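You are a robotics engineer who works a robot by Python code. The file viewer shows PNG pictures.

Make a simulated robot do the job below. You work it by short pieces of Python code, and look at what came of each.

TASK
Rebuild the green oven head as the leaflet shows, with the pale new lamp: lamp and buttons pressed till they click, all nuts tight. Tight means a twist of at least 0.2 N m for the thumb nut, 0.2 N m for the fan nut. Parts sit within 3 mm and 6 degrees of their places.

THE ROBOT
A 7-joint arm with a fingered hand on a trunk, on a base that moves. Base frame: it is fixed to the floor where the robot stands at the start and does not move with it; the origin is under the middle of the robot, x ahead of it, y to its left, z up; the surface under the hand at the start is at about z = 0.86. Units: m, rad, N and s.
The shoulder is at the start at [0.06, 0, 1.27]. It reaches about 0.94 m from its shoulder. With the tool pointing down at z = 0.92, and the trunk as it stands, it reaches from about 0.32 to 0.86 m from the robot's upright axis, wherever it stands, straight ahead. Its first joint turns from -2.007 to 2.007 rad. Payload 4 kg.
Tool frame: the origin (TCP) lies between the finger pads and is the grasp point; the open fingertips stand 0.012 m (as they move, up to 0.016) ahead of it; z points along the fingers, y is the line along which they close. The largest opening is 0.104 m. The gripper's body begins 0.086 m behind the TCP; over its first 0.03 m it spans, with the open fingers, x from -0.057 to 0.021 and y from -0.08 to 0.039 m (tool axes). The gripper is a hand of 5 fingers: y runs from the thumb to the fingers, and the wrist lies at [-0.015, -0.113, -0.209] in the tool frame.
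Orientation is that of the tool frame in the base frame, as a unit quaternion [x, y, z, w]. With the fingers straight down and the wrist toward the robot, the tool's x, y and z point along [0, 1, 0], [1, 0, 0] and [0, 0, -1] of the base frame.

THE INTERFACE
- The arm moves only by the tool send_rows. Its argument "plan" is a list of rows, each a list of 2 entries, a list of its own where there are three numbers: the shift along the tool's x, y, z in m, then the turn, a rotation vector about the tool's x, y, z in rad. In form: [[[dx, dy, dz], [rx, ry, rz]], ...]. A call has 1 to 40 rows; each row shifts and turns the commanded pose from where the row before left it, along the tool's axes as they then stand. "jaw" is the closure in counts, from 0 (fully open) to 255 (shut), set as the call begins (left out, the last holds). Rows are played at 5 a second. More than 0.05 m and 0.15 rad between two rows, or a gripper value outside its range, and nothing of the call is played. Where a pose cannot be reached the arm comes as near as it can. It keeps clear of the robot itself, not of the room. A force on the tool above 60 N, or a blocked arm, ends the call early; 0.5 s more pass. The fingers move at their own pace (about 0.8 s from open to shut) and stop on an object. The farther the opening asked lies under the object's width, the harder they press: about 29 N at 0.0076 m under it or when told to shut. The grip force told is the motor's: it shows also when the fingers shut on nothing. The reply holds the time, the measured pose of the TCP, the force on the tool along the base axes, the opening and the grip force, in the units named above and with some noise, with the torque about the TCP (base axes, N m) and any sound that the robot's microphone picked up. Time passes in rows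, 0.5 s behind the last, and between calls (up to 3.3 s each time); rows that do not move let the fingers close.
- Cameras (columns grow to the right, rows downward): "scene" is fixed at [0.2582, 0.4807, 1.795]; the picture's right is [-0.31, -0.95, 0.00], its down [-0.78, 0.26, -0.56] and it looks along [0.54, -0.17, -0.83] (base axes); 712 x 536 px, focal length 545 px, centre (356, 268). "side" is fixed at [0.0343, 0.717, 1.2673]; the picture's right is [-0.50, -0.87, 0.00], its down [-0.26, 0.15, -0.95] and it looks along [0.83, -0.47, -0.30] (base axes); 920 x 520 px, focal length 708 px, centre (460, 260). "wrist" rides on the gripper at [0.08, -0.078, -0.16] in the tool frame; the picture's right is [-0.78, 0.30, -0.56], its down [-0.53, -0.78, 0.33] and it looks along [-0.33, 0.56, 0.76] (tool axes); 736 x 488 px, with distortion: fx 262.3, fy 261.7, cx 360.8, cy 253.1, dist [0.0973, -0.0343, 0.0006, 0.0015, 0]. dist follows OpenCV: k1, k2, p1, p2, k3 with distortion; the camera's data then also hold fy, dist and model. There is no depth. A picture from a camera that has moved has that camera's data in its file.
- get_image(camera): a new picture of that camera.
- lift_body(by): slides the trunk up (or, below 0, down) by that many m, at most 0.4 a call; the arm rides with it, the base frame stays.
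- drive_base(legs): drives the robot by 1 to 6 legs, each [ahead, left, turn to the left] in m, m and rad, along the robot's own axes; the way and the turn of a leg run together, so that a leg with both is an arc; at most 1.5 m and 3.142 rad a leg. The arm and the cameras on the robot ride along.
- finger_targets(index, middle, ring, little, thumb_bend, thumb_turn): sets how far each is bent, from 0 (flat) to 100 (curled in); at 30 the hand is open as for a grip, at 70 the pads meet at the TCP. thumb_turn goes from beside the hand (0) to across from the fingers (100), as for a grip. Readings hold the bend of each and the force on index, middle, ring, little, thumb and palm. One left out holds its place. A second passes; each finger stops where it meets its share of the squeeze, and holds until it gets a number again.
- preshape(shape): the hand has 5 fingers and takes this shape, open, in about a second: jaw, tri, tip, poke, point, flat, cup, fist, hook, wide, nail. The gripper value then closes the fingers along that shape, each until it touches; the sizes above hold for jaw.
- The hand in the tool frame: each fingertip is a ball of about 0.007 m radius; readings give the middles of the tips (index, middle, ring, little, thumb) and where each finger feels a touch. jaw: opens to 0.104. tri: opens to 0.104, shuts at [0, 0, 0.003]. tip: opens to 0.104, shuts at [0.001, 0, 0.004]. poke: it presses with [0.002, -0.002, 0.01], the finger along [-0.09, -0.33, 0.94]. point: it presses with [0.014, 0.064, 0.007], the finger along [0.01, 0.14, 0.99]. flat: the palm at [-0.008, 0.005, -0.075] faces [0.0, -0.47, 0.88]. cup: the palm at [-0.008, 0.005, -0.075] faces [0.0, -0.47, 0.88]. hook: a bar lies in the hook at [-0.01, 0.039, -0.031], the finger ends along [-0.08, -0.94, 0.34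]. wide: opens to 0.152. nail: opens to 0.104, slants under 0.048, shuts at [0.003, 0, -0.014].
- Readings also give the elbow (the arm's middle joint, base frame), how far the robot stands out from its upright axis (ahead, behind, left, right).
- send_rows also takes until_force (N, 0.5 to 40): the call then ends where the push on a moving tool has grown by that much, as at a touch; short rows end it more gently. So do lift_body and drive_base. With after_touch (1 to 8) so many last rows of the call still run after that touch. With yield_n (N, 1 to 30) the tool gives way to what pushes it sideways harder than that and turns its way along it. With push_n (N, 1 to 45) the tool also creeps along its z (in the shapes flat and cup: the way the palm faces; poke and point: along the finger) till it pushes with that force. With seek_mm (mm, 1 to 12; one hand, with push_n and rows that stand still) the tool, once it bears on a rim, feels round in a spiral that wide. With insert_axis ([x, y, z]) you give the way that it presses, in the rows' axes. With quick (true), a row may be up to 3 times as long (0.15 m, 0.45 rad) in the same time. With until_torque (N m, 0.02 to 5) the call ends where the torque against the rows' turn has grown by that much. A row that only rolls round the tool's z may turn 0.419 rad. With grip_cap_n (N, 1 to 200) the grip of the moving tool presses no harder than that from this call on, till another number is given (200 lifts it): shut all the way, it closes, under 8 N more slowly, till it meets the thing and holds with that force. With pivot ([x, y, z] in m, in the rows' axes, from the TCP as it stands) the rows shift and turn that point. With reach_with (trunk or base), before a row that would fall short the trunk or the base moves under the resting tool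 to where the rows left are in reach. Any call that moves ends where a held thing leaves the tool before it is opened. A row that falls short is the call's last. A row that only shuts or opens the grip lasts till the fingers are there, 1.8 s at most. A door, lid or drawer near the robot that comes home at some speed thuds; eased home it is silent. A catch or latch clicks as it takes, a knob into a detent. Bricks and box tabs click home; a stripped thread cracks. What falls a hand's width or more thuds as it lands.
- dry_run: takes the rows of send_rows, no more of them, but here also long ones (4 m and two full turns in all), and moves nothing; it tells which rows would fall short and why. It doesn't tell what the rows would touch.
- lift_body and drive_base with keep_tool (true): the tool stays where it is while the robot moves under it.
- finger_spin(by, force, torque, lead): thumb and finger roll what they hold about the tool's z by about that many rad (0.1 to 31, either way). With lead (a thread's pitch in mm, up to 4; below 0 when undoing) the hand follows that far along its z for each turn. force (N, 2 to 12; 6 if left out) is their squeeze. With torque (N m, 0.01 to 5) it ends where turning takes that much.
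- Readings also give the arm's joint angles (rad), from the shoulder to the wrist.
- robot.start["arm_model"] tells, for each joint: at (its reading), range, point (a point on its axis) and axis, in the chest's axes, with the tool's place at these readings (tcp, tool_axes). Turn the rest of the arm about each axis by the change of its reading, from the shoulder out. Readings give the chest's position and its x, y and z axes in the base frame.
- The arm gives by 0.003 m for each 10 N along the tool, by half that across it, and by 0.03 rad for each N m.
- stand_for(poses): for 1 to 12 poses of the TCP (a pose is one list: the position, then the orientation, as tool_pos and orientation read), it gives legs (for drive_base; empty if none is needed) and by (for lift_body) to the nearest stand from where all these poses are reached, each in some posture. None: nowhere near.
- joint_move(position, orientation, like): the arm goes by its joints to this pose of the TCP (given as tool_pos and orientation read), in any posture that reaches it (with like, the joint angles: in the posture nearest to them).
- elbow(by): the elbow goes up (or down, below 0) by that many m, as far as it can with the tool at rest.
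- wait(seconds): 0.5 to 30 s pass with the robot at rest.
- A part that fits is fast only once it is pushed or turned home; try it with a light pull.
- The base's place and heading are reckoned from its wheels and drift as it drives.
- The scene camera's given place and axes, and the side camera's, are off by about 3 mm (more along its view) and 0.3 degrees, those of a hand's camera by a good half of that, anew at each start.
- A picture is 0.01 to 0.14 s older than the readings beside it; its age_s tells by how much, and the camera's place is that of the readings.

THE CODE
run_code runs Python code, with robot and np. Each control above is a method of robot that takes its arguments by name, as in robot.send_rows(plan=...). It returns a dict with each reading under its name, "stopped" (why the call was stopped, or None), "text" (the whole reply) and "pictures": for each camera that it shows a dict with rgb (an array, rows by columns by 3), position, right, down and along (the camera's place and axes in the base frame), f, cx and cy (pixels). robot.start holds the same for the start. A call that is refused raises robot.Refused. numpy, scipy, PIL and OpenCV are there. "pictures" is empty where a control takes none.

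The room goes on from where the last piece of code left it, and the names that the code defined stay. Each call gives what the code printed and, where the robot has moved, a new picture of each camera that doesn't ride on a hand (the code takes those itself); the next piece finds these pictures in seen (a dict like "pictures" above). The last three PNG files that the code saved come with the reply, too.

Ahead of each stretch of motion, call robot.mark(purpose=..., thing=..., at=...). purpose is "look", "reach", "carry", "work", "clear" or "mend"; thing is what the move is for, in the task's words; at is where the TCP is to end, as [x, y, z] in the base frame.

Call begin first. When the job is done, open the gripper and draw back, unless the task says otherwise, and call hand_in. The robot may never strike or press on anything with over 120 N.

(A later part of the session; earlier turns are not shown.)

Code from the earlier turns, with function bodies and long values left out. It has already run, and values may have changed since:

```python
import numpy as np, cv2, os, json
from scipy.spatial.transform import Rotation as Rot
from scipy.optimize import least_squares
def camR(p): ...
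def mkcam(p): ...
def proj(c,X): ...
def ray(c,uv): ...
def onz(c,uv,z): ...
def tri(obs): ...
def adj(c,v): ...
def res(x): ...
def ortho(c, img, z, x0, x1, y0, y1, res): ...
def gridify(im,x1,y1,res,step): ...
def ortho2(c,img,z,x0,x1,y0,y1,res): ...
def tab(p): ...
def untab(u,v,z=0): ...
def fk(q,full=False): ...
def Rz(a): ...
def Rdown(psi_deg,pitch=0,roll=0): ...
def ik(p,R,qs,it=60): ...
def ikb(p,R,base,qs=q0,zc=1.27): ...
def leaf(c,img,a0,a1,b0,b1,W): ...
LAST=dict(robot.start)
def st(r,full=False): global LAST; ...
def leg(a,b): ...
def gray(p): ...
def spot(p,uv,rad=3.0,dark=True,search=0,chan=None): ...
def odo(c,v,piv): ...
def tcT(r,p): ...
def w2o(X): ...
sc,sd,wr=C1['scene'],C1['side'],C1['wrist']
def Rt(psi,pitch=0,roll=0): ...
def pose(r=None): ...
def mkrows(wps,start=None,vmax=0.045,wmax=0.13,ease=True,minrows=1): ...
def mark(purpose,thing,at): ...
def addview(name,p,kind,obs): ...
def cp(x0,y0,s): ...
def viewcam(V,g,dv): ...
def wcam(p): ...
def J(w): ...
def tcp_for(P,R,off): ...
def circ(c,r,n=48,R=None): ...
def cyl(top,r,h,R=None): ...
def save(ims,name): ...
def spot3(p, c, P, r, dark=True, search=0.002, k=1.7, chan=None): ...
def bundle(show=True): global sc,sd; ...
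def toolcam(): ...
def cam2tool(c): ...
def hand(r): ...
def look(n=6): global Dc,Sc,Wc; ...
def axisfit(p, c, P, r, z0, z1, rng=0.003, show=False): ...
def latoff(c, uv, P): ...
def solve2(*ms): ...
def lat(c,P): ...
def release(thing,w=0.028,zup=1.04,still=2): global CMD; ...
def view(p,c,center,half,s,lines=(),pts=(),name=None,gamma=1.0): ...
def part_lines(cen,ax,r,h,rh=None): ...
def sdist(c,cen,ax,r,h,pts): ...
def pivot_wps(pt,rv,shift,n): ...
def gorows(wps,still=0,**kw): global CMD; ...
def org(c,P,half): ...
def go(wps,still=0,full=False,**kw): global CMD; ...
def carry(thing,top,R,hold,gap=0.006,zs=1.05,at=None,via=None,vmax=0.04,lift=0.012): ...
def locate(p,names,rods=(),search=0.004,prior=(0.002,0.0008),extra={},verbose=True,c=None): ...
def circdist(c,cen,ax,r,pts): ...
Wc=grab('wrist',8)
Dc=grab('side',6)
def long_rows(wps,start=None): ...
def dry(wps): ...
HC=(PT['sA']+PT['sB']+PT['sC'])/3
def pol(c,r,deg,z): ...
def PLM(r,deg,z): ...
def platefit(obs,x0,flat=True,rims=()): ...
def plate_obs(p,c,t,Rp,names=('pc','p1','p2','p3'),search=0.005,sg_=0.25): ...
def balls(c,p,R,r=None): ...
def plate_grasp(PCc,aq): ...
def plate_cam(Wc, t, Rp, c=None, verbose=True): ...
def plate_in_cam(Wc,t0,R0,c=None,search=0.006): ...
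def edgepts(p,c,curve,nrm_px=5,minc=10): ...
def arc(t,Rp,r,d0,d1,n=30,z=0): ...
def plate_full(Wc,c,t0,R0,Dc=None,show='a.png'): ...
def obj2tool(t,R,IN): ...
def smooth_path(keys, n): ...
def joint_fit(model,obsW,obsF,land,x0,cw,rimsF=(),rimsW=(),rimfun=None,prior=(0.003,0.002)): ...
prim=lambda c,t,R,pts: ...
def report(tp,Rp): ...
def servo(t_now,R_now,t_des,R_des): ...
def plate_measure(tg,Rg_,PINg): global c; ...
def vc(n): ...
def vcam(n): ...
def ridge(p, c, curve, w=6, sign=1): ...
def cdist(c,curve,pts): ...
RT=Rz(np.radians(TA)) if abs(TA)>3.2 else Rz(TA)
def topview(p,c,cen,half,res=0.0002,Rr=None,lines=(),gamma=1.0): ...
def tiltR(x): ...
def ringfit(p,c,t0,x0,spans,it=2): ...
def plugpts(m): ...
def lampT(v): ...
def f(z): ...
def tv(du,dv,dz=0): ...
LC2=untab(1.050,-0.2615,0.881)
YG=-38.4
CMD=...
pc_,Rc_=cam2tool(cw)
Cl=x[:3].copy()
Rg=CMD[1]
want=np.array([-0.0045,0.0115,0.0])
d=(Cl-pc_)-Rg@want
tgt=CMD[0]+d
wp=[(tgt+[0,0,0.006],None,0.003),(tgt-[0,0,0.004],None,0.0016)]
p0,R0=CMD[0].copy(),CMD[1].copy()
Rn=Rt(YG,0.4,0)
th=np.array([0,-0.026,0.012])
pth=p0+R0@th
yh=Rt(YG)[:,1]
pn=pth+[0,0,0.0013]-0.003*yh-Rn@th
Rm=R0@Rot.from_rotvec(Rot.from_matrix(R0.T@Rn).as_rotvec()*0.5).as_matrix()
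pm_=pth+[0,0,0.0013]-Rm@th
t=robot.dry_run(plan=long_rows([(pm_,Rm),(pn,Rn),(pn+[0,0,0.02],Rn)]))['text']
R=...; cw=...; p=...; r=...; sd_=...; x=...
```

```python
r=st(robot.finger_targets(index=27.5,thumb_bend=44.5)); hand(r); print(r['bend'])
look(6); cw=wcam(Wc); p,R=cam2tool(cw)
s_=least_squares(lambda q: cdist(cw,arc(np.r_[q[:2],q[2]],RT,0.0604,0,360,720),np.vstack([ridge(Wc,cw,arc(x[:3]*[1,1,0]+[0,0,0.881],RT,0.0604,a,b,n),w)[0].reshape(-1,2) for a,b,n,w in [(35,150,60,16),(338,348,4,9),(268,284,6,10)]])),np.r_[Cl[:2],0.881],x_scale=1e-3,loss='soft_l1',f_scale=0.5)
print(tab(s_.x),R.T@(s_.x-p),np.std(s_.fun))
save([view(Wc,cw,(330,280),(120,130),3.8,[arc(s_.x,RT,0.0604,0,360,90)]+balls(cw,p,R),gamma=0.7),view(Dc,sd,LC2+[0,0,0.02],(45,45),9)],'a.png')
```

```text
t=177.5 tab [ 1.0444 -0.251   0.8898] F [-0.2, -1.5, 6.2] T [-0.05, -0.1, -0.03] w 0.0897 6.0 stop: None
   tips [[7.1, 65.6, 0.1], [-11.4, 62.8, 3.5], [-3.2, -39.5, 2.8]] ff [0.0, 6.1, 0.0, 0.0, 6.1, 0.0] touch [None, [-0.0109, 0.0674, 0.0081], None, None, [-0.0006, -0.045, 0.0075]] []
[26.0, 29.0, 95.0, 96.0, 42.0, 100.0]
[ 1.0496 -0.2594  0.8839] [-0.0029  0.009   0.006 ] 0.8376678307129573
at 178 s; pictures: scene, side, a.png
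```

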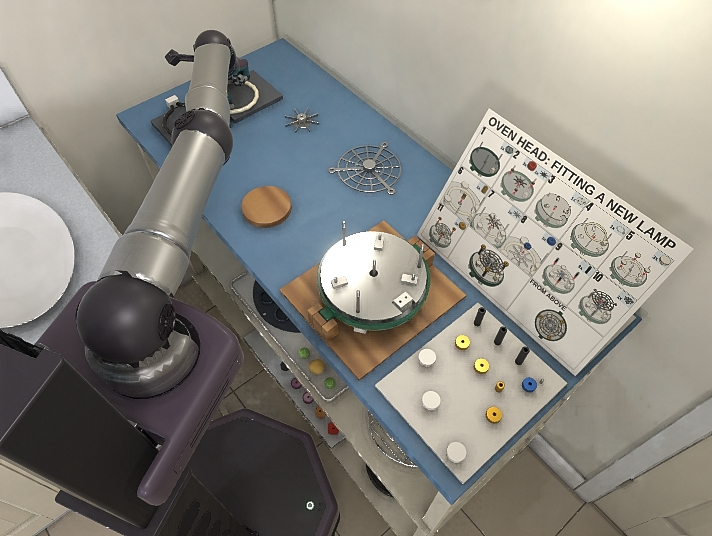

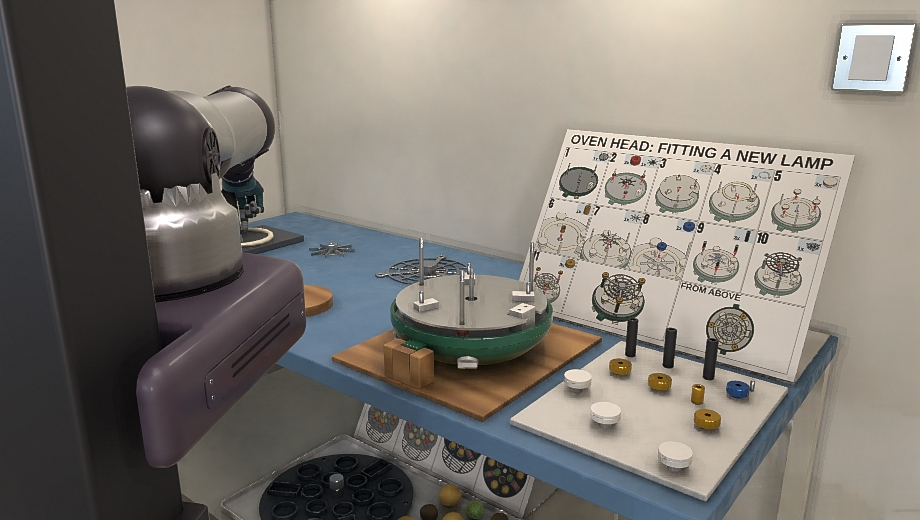

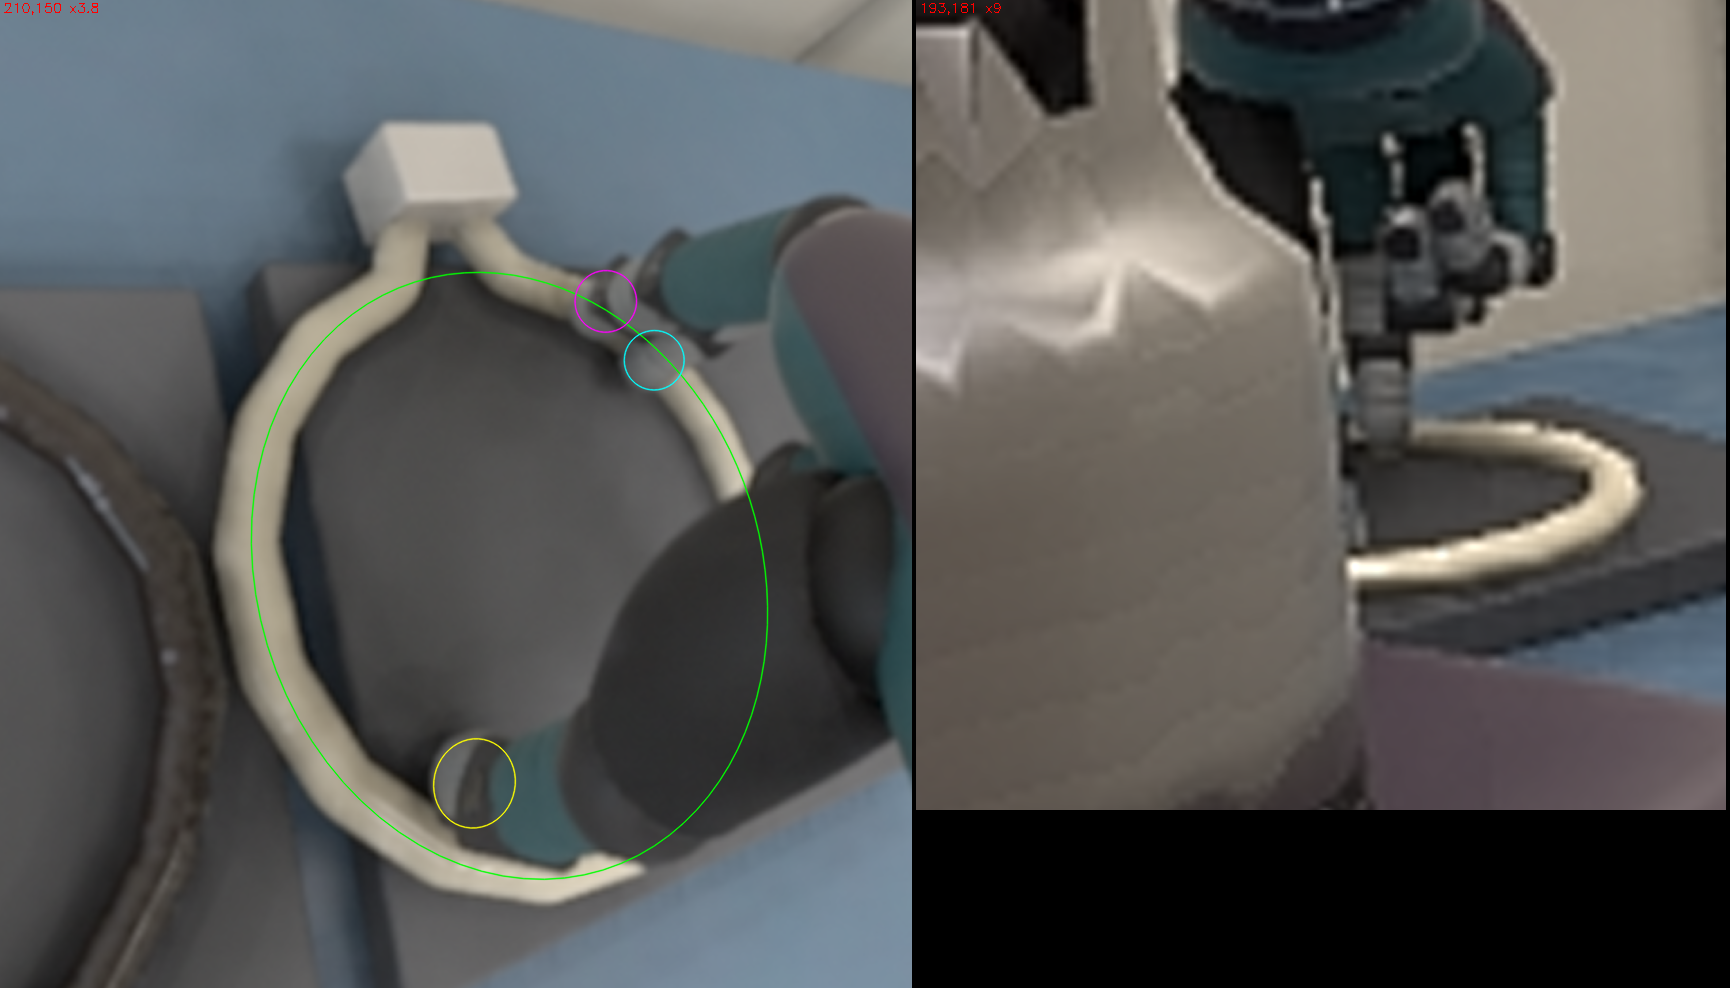

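```python
am=robot.start['arm_model']; print([ (j['range']) for j in (am['joints'] if 'joints' in am else am)] if not isinstance(am,dict) or 'joints' in am else am)
PT_=np.array([0,0,0.004])
G=untab(1.023,-0.226,0.881)
for bp in (0,-12):
  for beta in (-73,):
    Rg=Rt(-68,bp); Rh=Rt(-180+beta,bp); Gh=pol(HC,0.0601,beta,0.9535)
    print(bp,beta)
    dry([(G+[0,0,0.04],Rg),(G,Rg),(G+[0,0,0.15],Rg),(untab(0.75,-0.2,1.06),Rt(-140,bp)),(untab(0.55,-0.2,1.06),Rt(-200,bp)),(Gh+[0,0,0.1],Rh),(Gh,Rh)])
    print(robot.stand_for(poses=[[float(a) for a in np.r_[Gh+[0,0,dz],Rot.from_matrix(Rh).as_quat()]] for dz in (0,0.08)])['text'])
```

```text
{'at': [-0.54018, 0.19234, -0.19583, 2.18253, -0.84561, 0.23614, 1.13516], 'range': [[-1.95477, 1.95477], [-0.31416, 2.70526], [-2.56563, 2.56563], [0.03491, 2.6529], [-2.86234, 2.86234], [-2.00713, 2.00713], [-3.00197, 3.00197]], 'point': [[0.059, -0.0012, -0.0998], [0.0589, -0.0013, 0.0002], [0.076, 0.0089, 0.1033], [0.116, 0.0328, 0.3438], [0.1904, 0.0566, 0.2636], [0.3485, 0.1073, 0.0931], [0.3907, 0.1074, 0.0372]], 'axis': [[0.0009, 0.001, -1.0], [-0.5142, 0.8576, 0.0004], [0.1631, 0.0973, 0.9818], [-0.3405, 0.9395, -0.0366], [0.6644, 0.213, -0.7164], [-0.7237, 0.4224, -0.5457], [0.6024, 0.001, -0.7982]], 'slides': [False, False, False, False, False, False, False], 'tcp': [0.4621, 0.1226, -0.1161], 'tool_axes': [[-0.0002, 1.0, 0.001], [1.0, 0.0002, 0.0007], [0.0007, 0.001, -1.0]]}
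0 -73
every row is in reach

legs: []
by: 0.0
-12 -73
every row is in reach

legs: []
by: 0.0
at 178 s; pictures: scene, side
```

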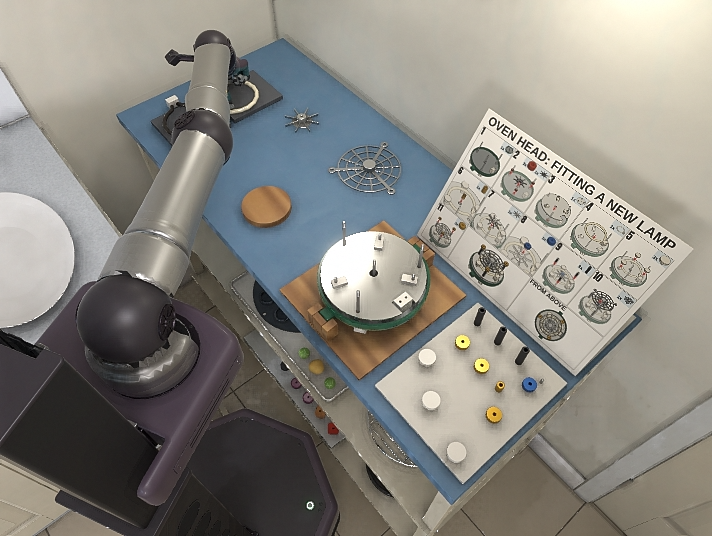

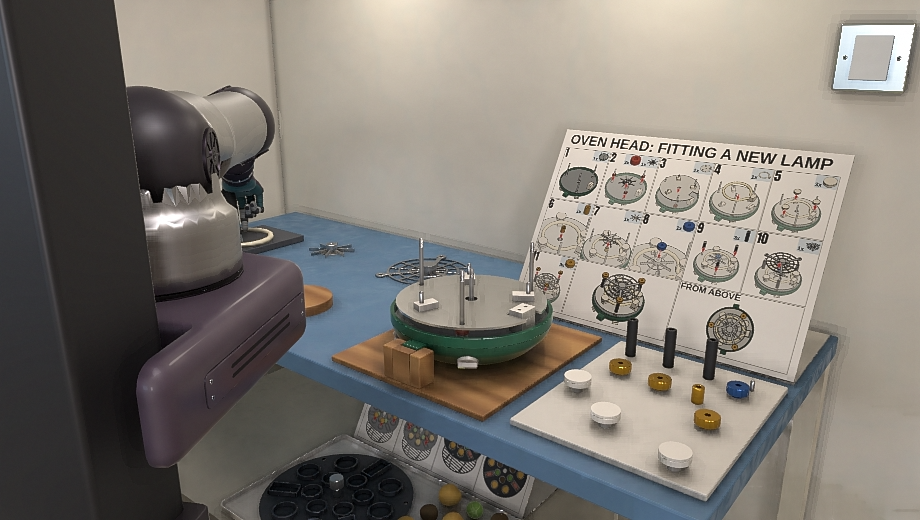

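```python
Rd=Rt(-48,2,0); FT_=np.array([0,0.059,0.0105])
Pd=untab(1.031,-0.263,0.876)
tgt=tcp_for(Pd,Rd,FT_); hov=tgt+[0,0,0.02]
p0=CMD[0].copy(); p0[2]=0.887; CMD[0]=p0
print(tab(tgt), 'thumb',tab(tgt+Rd@np.array([0,-0.06,0.009])))
wp=[(p0+[0,0,0.02]-0.003*Rt(YG)[:,1],None,0.008),(hov,Rd,0.02)]
t=robot.dry_run(plan=long_rows(wp+[(tgt,Rd),(tgt+tv(-0.004,-0.036),Rd)]))['text']; print(t[:120])
if t.startswith('every row'):
    mark('mend','pad under the pale lamp',tgt)
    r=go(wp); hand(r)
    r=st(robot.preshape(shape='tri')); hand(r)
    look(6); cw=wcam(Wc); p,R=cam2tool(cw); W17=Wc
    save([topview(Wc,cw,untab(1.04,-0.25,0.881),0.11,0.00025,lines=[circ(p+R@np.array(q),0.007) for q in LAST['fingertips']],gamma=0.5),view(Wc,cw,(340,260),(130,130),3.4,balls(cw,p,R),gamma=0.7)],'a.png')
```

```text
[ 0.9918 -0.2195  0.8886] thumb [ 0.9515 -0.1747  0.8817]
every row is in reach
fingertips at the last pose, as now bent (base frame): [[1.465, 0.382, 0.885], [1.455, 0.367, 0.88
t=178.8 tab [ 1.0414 -0.2481  0.8989] F [0.3, -0.1, -0.4] T [0.0, 0.02, -0.01] w 0.0939 0.0 stop: stopped in row 5: the held thing left the tool; the commanded pose is now the measured one
   rows 7 err mm [56.7 -8.  -9.7] rot [-0.013 -0.028  0.165] q [-0.236, 1.574, 1.066, 0.349, -1.216, 0.766, 0.202] []
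   tips [[6.1, 63.2, 1.1], [-10.9, 63.2, 3.8], [-2.4, -45.8, 3.4]] ff [0.1, 0.0, 0.1, 0.0, 0.1, 0.0] touch None []
t=179.7 tab [ 1.0422 -0.2487  0.8989] F [0.3, -0.2, 0.4] T [-0.02, 0.0, -0.02] w 0.0981 0.1 stop: None
   tips [[9.1, 59.5, 2.9], [-9.3, 58.8, 3.5], [0.0, -59.1, 1.8]] ff [0.0, 0.0, 0.0, 0.0, 0.0, 0.1] touch None []
at 187 s; pictures: scene, side, a.png
```

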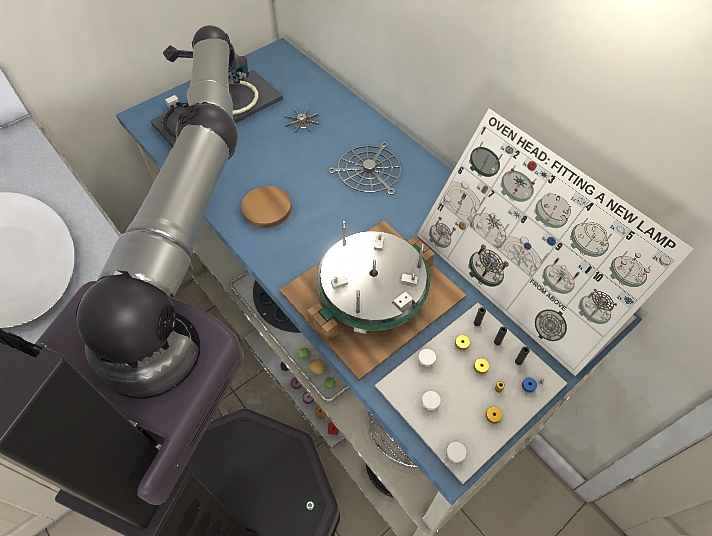

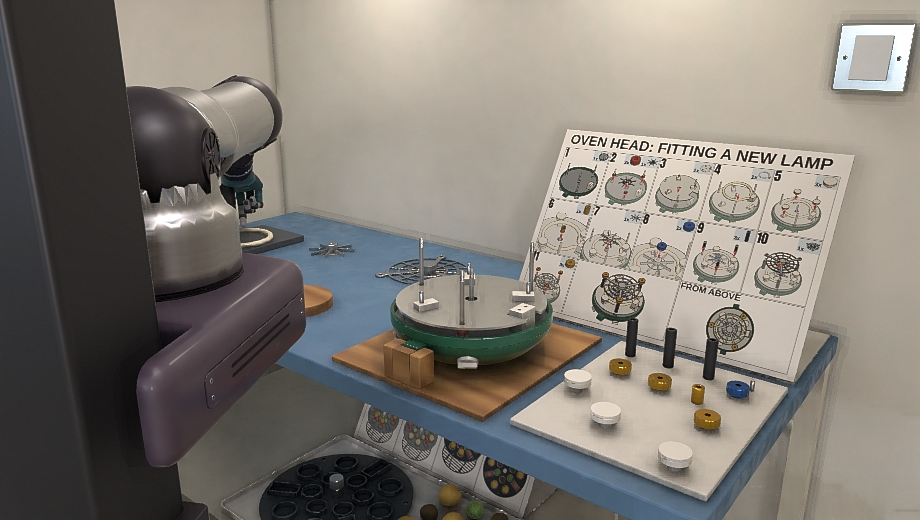

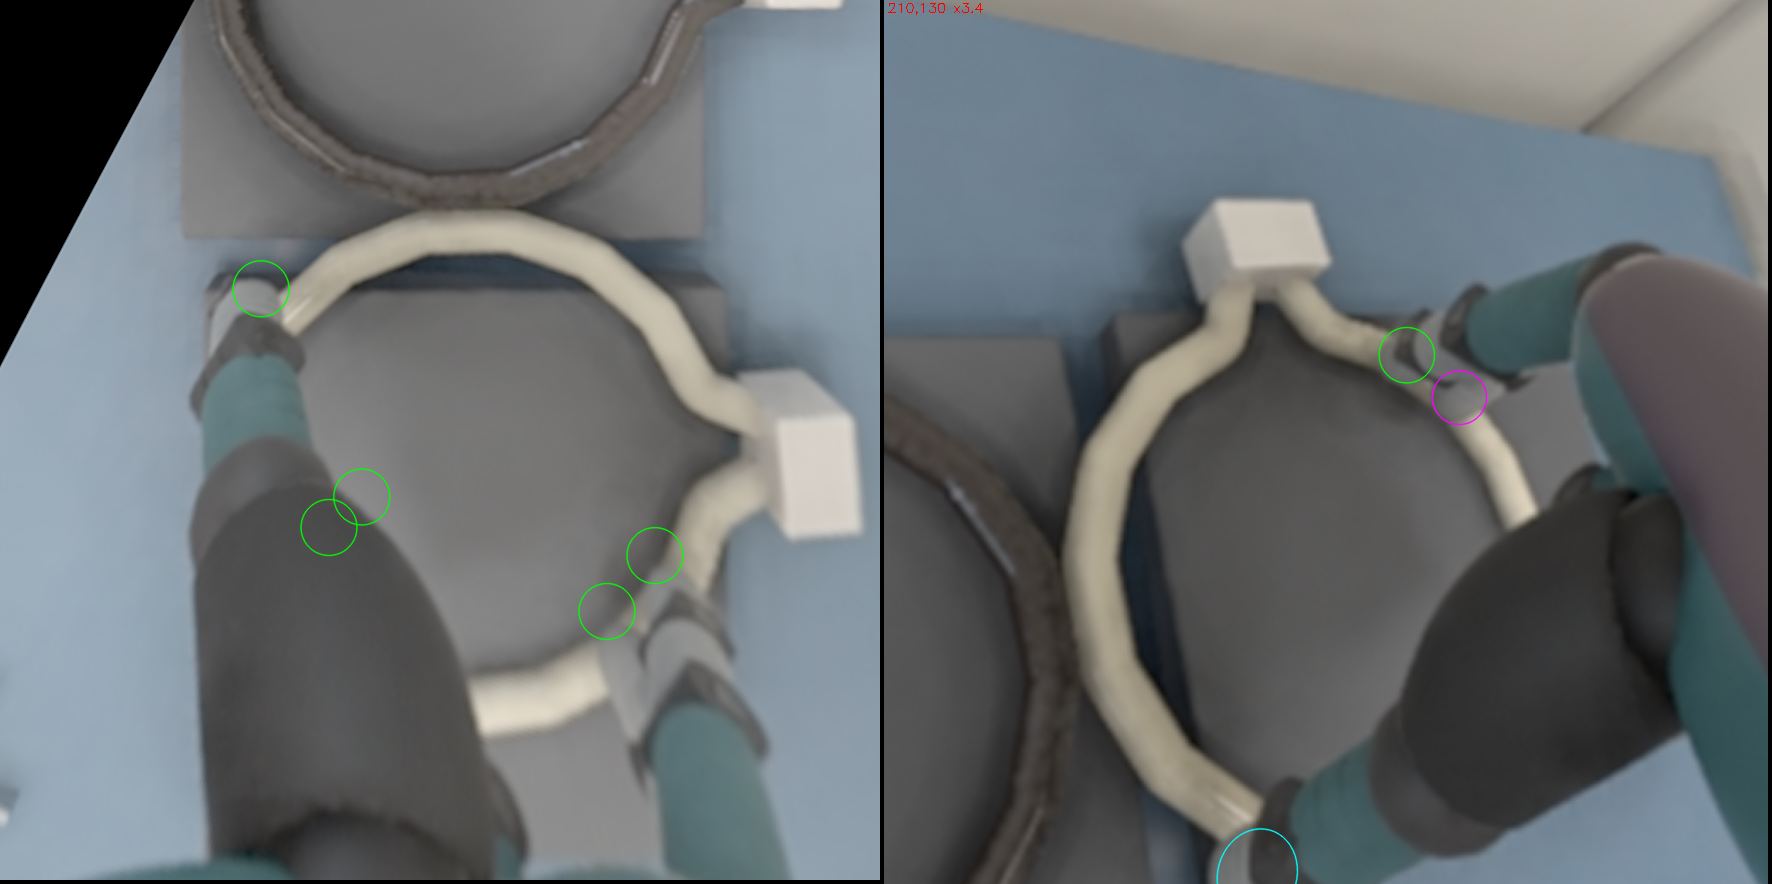

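```python
CMD=list(pose()); p0=CMD[0].copy()
wp=[(p0*0.8+hov*0.2+[0,0,0.004],None,0.012),(hov-[0,0,0.004],Rd,0.02),(tgt+[0,0,0.005],Rd,0.008)]
r=go(wp); hand(r)
r=go([(tgt-[0,0,0.005],Rd,0.002)],until_force=3,ease=False); hand(r)
if r['stopped'] and r['finger forces'][4]<0.5:
    p0=CMD[0].copy(); d=tv(-0.004,-0.033)
    mark('work','pad under the pale lamp',p0+d)
    r=go([(p0+d,None,0.005)],push_n=5); hand(r)
look(6); cw=wcam(Wc); p,R=cam2tool(cw); W18=Wc
save([topview(Wc,cw,untab(1.04,-0.25,0.881),0.11,0.00025,lines=[circ(p+R@np.array(q),0.007) for q in LAST['fingertips']],gamma=0.5),view(Wc,cw,(340,220),(130,130),3.4,balls(cw,p,R),gamma=0.7)],'a.png')
```

```text
t=190.7 tab [ 0.9914 -0.218   0.8948] F [-0.1, -0.6, -1.0] T [0.0, 0.03, 0.0] w 0.0981 0.0 stop: None
   rows 6 err mm [-0.9  1.2  1.2] rot [-0.001 -0.001  0.001] q [-0.086, 1.379, 0.845, 0.855, -1.358, 0.689, 0.775] []
   tips [[9.1, 59.5, 2.9], [-9.3, 58.8, 3.5], [-0.4, -58.9, 0.8]] ff [0.0, 0.0, 0.0, 0.1, 0.0, 0.0] touch None []
t=192.3 tab [ 0.992  -0.219   0.8865] F [0.5, 0.7, 2.6] T [-0.1, -0.15, -0.02] w 0.0977 0.1 stop: None
   rows 5 err mm [0.  0.5 2.9] rot [-0.002 -0.004 -0.001] q [-0.084, 1.395, 0.855, 0.85, -1.382, 0.688, 0.785] []
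   tips [[9.1, 59.5, 2.9], [-9.3, 58.8, 3.5], [-0.4, -58.9, 0.8]] ff [0.0, 2.8, 0.0, 0.0, 0.0, 0.0] touch [None, [-0.0105, 0.0615, 0.0102], None, None, None] []
at 193 s; pictures: scene, side, a.png
```

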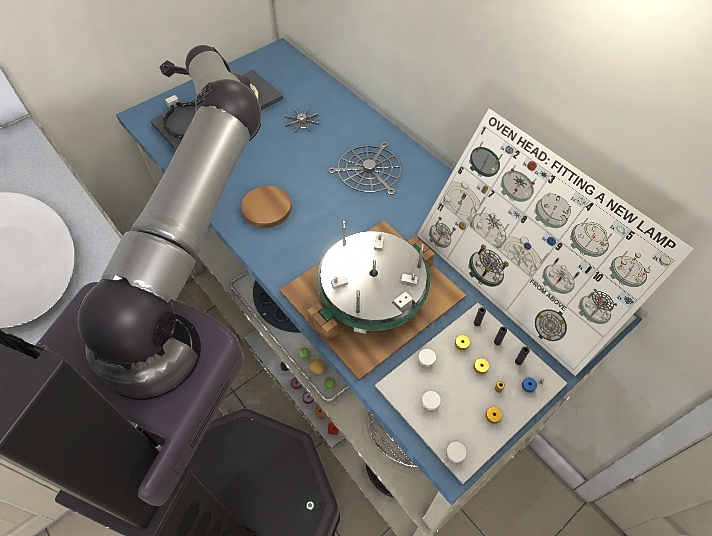

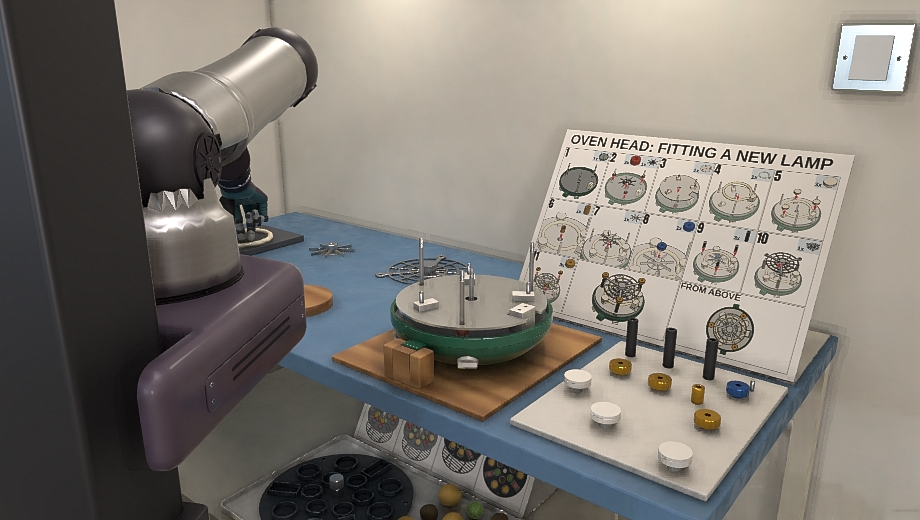

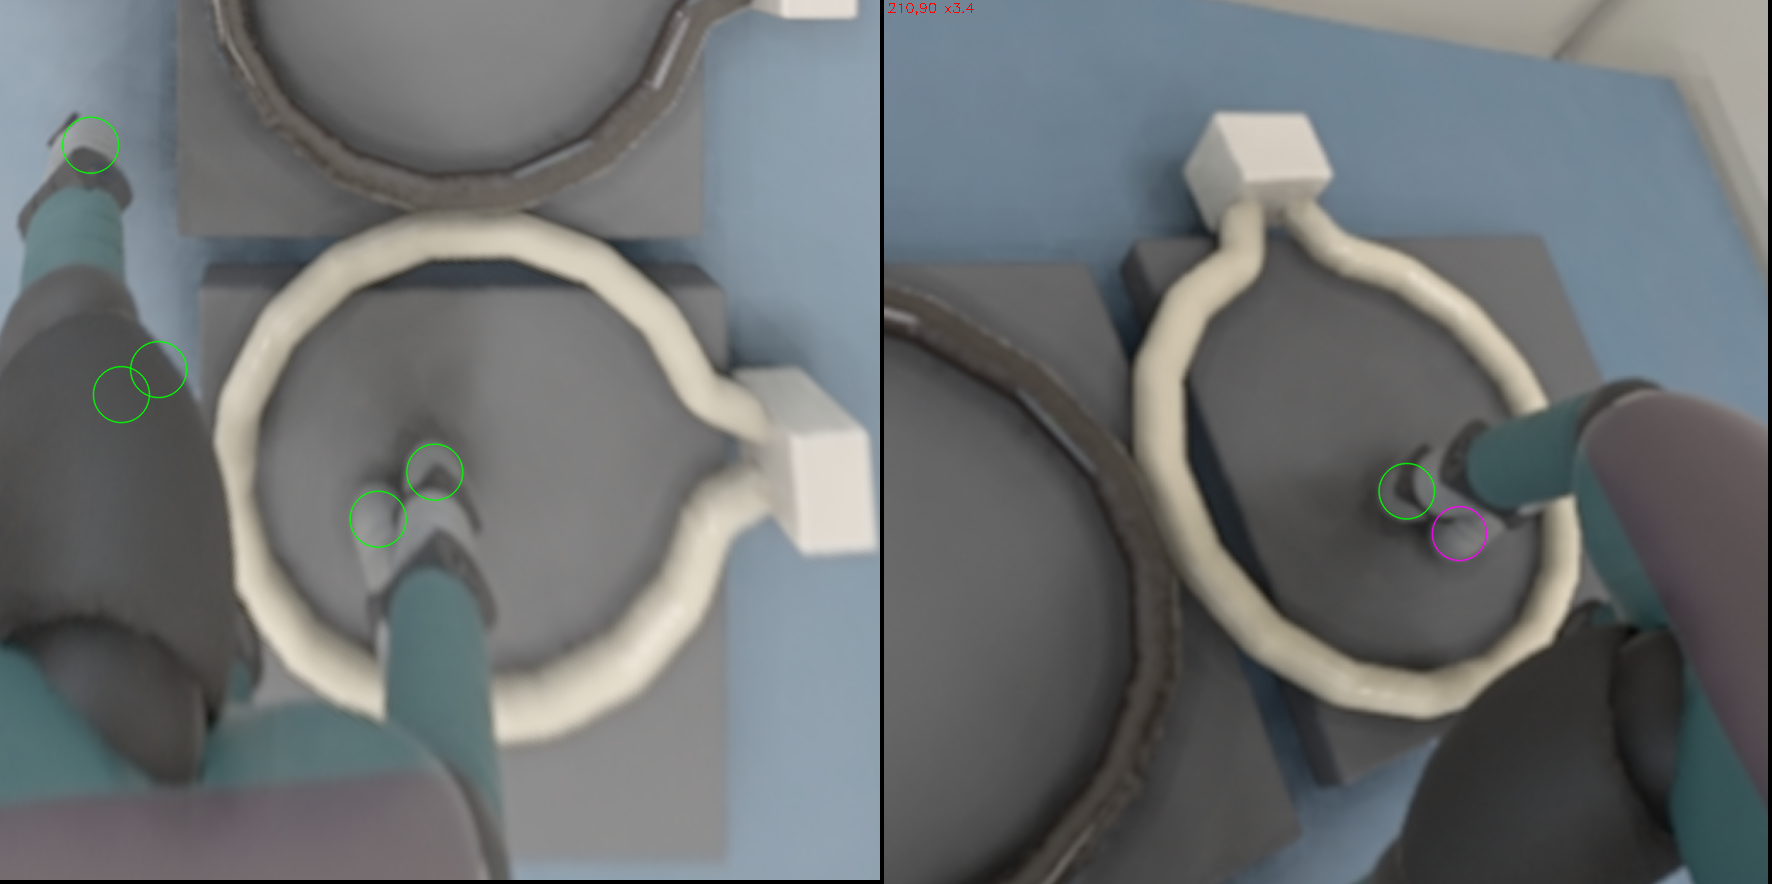

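```python
p0=CMD[0].copy(); d=tv(-0.004,-0.033)
mark('work','pad under the pale lamp',p0+d)
r=go([(p0+d,None,0.005)],push_n=5); hand(r)
look(6); cw=wcam(Wc); p,R=cam2tool(cw); W19=Wc
save([topview(Wc,cw,untab(1.04,-0.27,0.881),0.11,0.00025,lines=[circ(p+R@np.array(q),0.007) for q in LAST['fingertips']],gamma=0.5),view(Wc,cw,(340,220),(130,130),3.4,balls(cw,p,R),gamma=0.7)],'a.png')
```

```text
t=195.0 tab [ 0.9892 -0.2523  0.8849] F [-0.3, 0.8, 6.4] T [-0.18, -0.29, 0.01] w 0.0976 0.1 stop: None
   rows 8 err mm [1.3 0.7 1.3] rot [-0.006 -0.012  0.002] q [-0.082, 1.45, 0.89, 0.719, -1.325, 0.695, 0.634] []
   tips [[9.1, 59.5, 2.9], [-9.5, 59.3, 3.5], [-0.4, -58.9, 0.8]] ff [0.0, 5.9, 0.1, 0.0, 0.1, 0.0] touch [None, [-0.0108, 0.0622, 0.0106], None, None, None] []
at 196 s; pictures: scene, side, a.png
```

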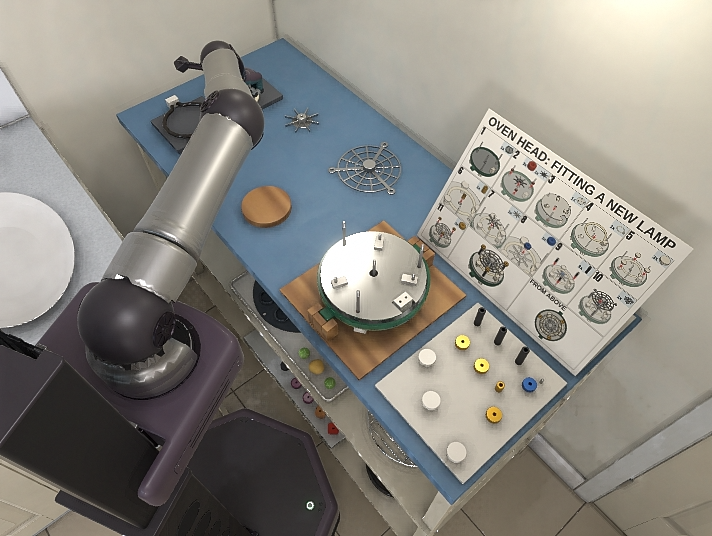

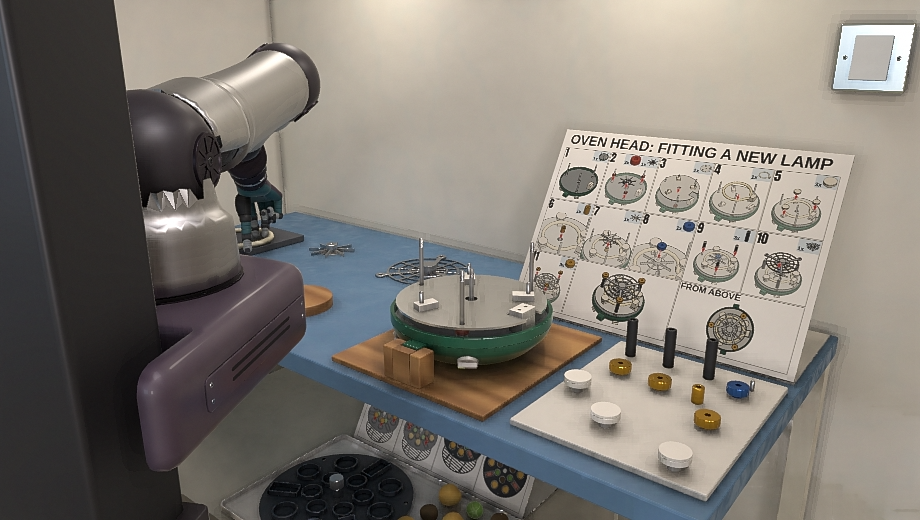

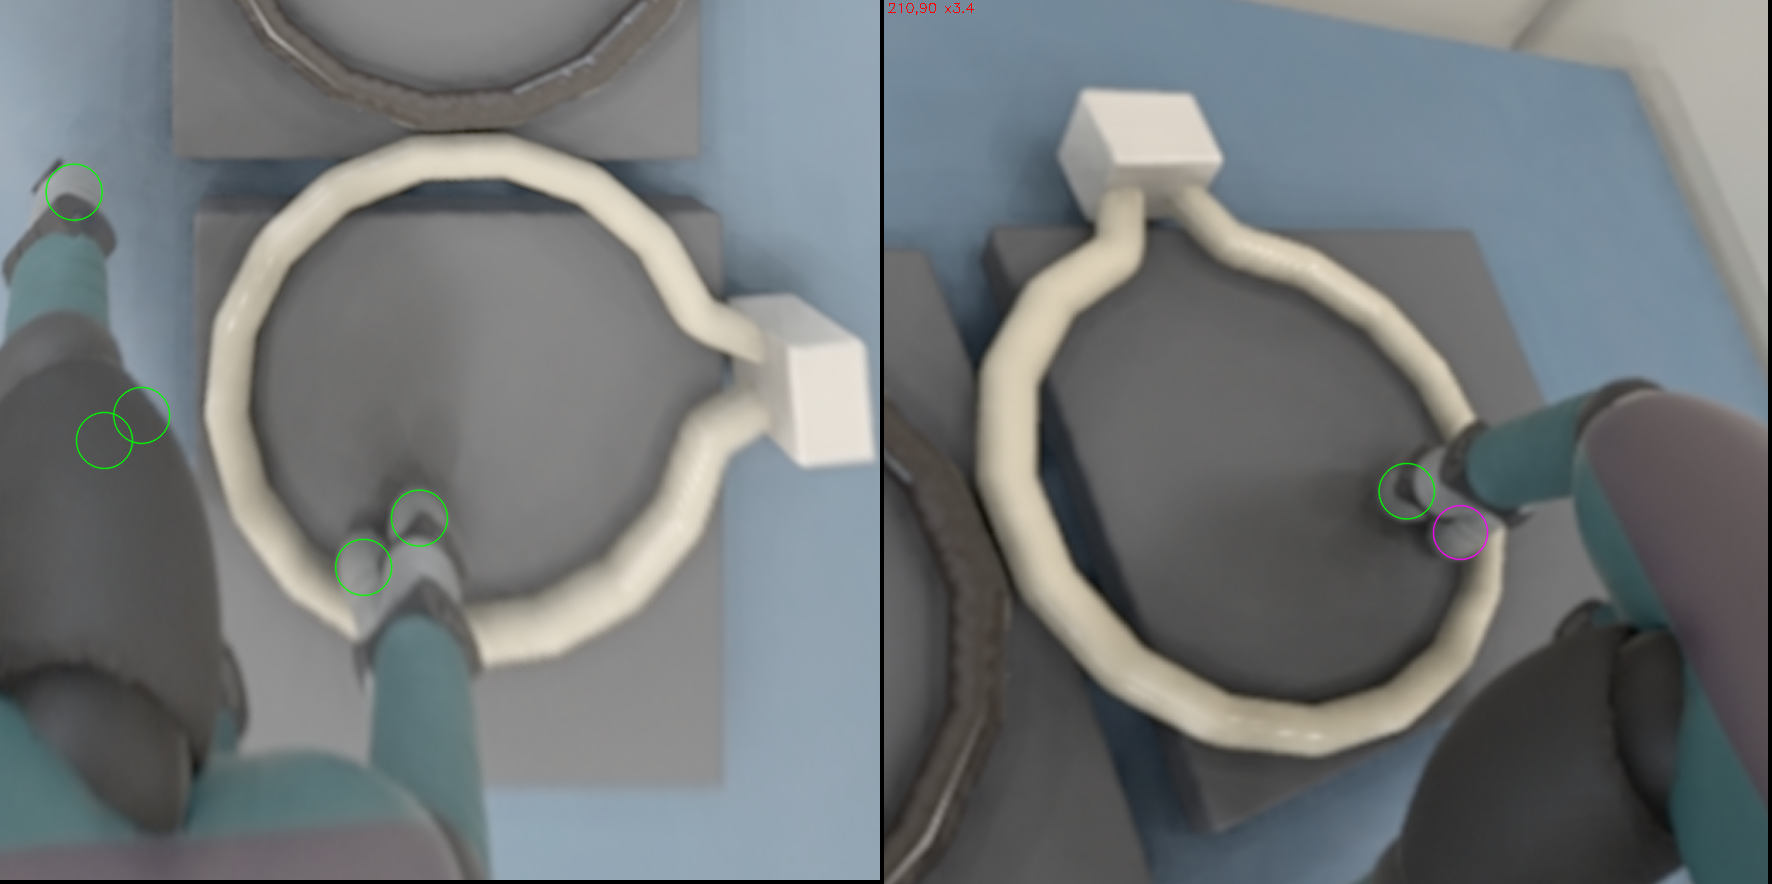

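```python
pc_,Rc_=cam2tool(cw); off=CMD[0]-pc_; print('cmd-cam',off)
Rk=Rt(-60,-12,0); TH=np.array([0,-0.0355,0.0025])
Pg=untab(0.9865,-0.2083,0.876)
tg=tcp_for(Pg+[0,0,-0.002],Rk,TH); tg[:2]+=off[:2]*0.5
print('fingers',[tab(tg+Rk@np.array([sx,0.035,0.004])) for sx in(0.009,-0.009)])
p0=CMD[0].copy()
wp=[(p0+[0,0,0.018],None,0.012),(tg+[0,0,0.026],Rk,0.02),(tg+[0,0,0.012],Rk,0.008)]
t=robot.dry_run(plan=long_rows(wp+[(tg,Rk),(tg+tv(-0.006,-0.03),Rk)]))['text']; print(t[:120])
if t.startswith('every row'):
    mark('mend','pad under the pale lamp',tg)
    r=go(wp,jaw=J(0.055),still=1); hand(r)
    look(6); cw=wcam(Wc); p,R=cam2tool(cw); W20=Wc
    print('thumb',tab(p+R@np.array(LAST['fingertips'][4])))
    save([topview(Wc,cw,untab(1.02,-0.23,0.876),0.07,0.00016,lines=[circ(p+R@np.array(LAST['fingertips'][i]),0.007) for i in (0,1,4)],gamma=0.5),view(Wc,cw,(330,290),(130,130),3.4,balls(cw,p,R),gamma=0.7)],'a.png')
```

```text
cmd-cam [-0.0001 -0.0011 -0.0041]
fingers [array([ 1.0287, -0.2643,  0.8872]), array([ 1.0131, -0.2733,  0.8872])]
every row is in reach
fingertips at the last pose, as now bent (base frame): [[1.468, 0.367, 0.894], [1.457, 0.353, 0.89
t=197.5 tab [ 1.0026 -0.2364  0.8968] F [0.1, -0.2, -0.7] T [0.0, -0.02, 0.01] w 0.0536 0.0 stop: None
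   rows 7 err mm [-1.4  1.6  1. ] rot [0.002 0.001 0.005] q [-0.209, 1.3, 0.545, 0.963, -1.717, 0.581, 1.52] []
   tips [[9.1, 33.4, 3.9], [-9.1, 33.5, 3.5], [0.4, -34.8, 3.0]] ff [0.1, 0.1, 0.0, 0.1, 0.1, 0.0] touch None []
thumb [ 0.988  -0.2082  0.8866]
at 198 s; pictures: scene, side, a.png
```

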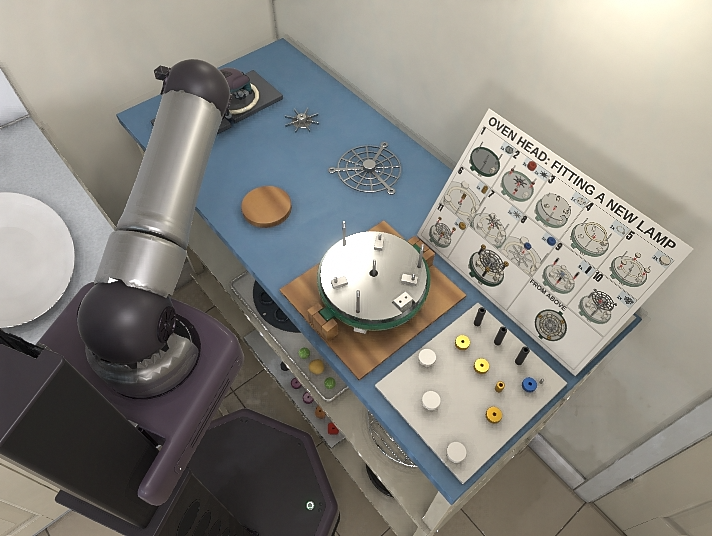

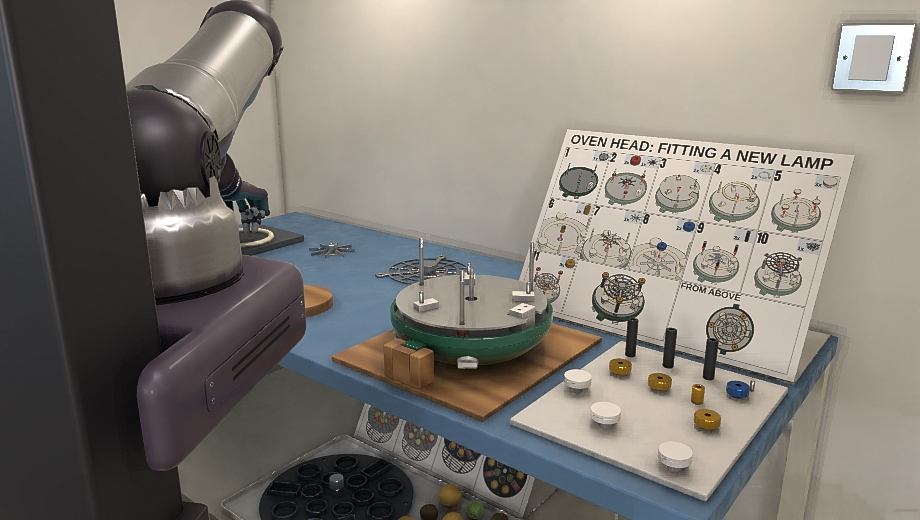

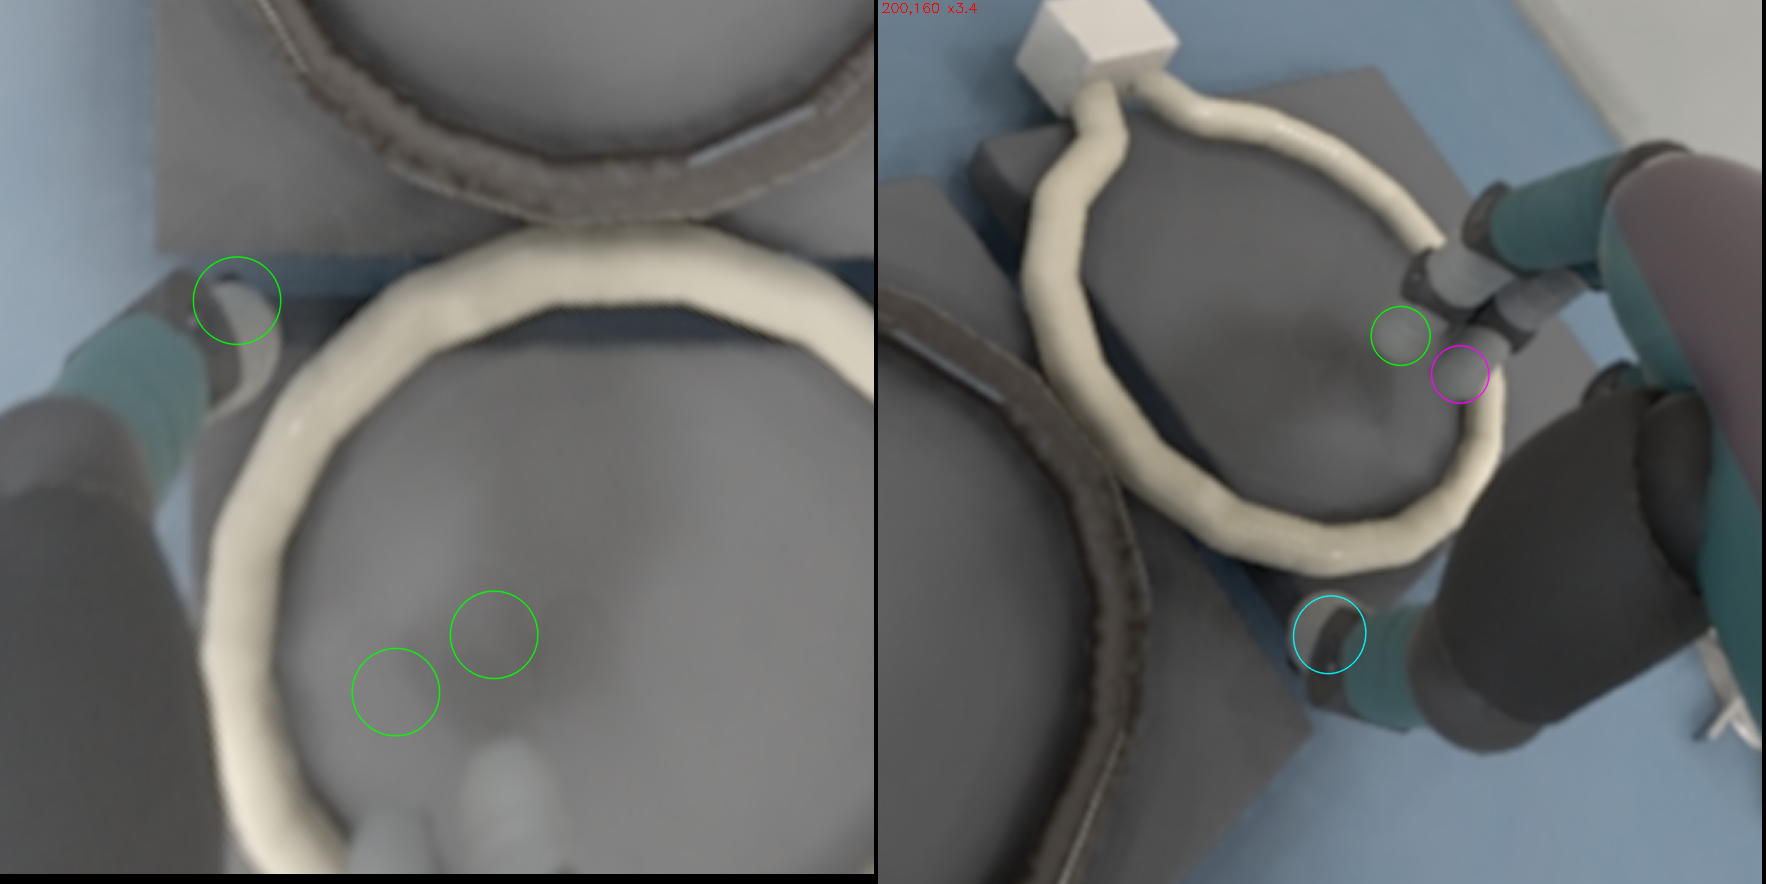

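```python
p0=CMD[0].copy()
wp=[(p0+tv(0,-0.0005,-0.008),None,0.004),(p0+tv(0,-0.003,-0.0125),None,0.003),(p0+tv(-0.001,-0.008,-0.0135),None,0.004),(p0+tv(-0.006,-0.031,-0.0135),None,0.005)]
mark('work','pad under the pale lamp',wp[-1][0])
r=go(wp,until_force=8); hand(r)
look(6); cw=wcam(Wc); p,R=cam2tool(cw); W21=Wc
print('thumb',tab(p+R@np.array(LAST['fingertips'][4])))
save([topview(Wc,cw,untab(1.04,-0.27,0.878),0.11,0.00025,lines=[circ(p+R@np.array(LAST['fingertips'][i]),0.007) for i in (0,1,4)],gamma=0.5),view(Wc,cw,(330,270),(130,130),3.4,balls(cw,p,R),gamma=0.7)],'a.png')
```

```text
t=200.1 tab [ 0.9976 -0.2686  0.8847] F [0.4, 0.2, 0.6] T [0.04, -0.01, 0.01] w 0.0556 0.0 stop: None
   rows 11 err mm [-0.   0.8  2.4] rot [ 0.004 -0.     0.003] q [-0.178, 1.37, 0.572, 0.859, -1.684, 0.552, 1.408] []
   tips [[9.1, 33.4, 3.9], [-9.1, 33.5, 3.5], [0.3, -34.8, 4.1]] ff [0.1, 0.1, 0.0, 0.1, 0.2, 0.0] touch None []
thumb [ 0.9817 -0.2404  0.8723]
at 200 s; pictures: scene, side, a.png
```

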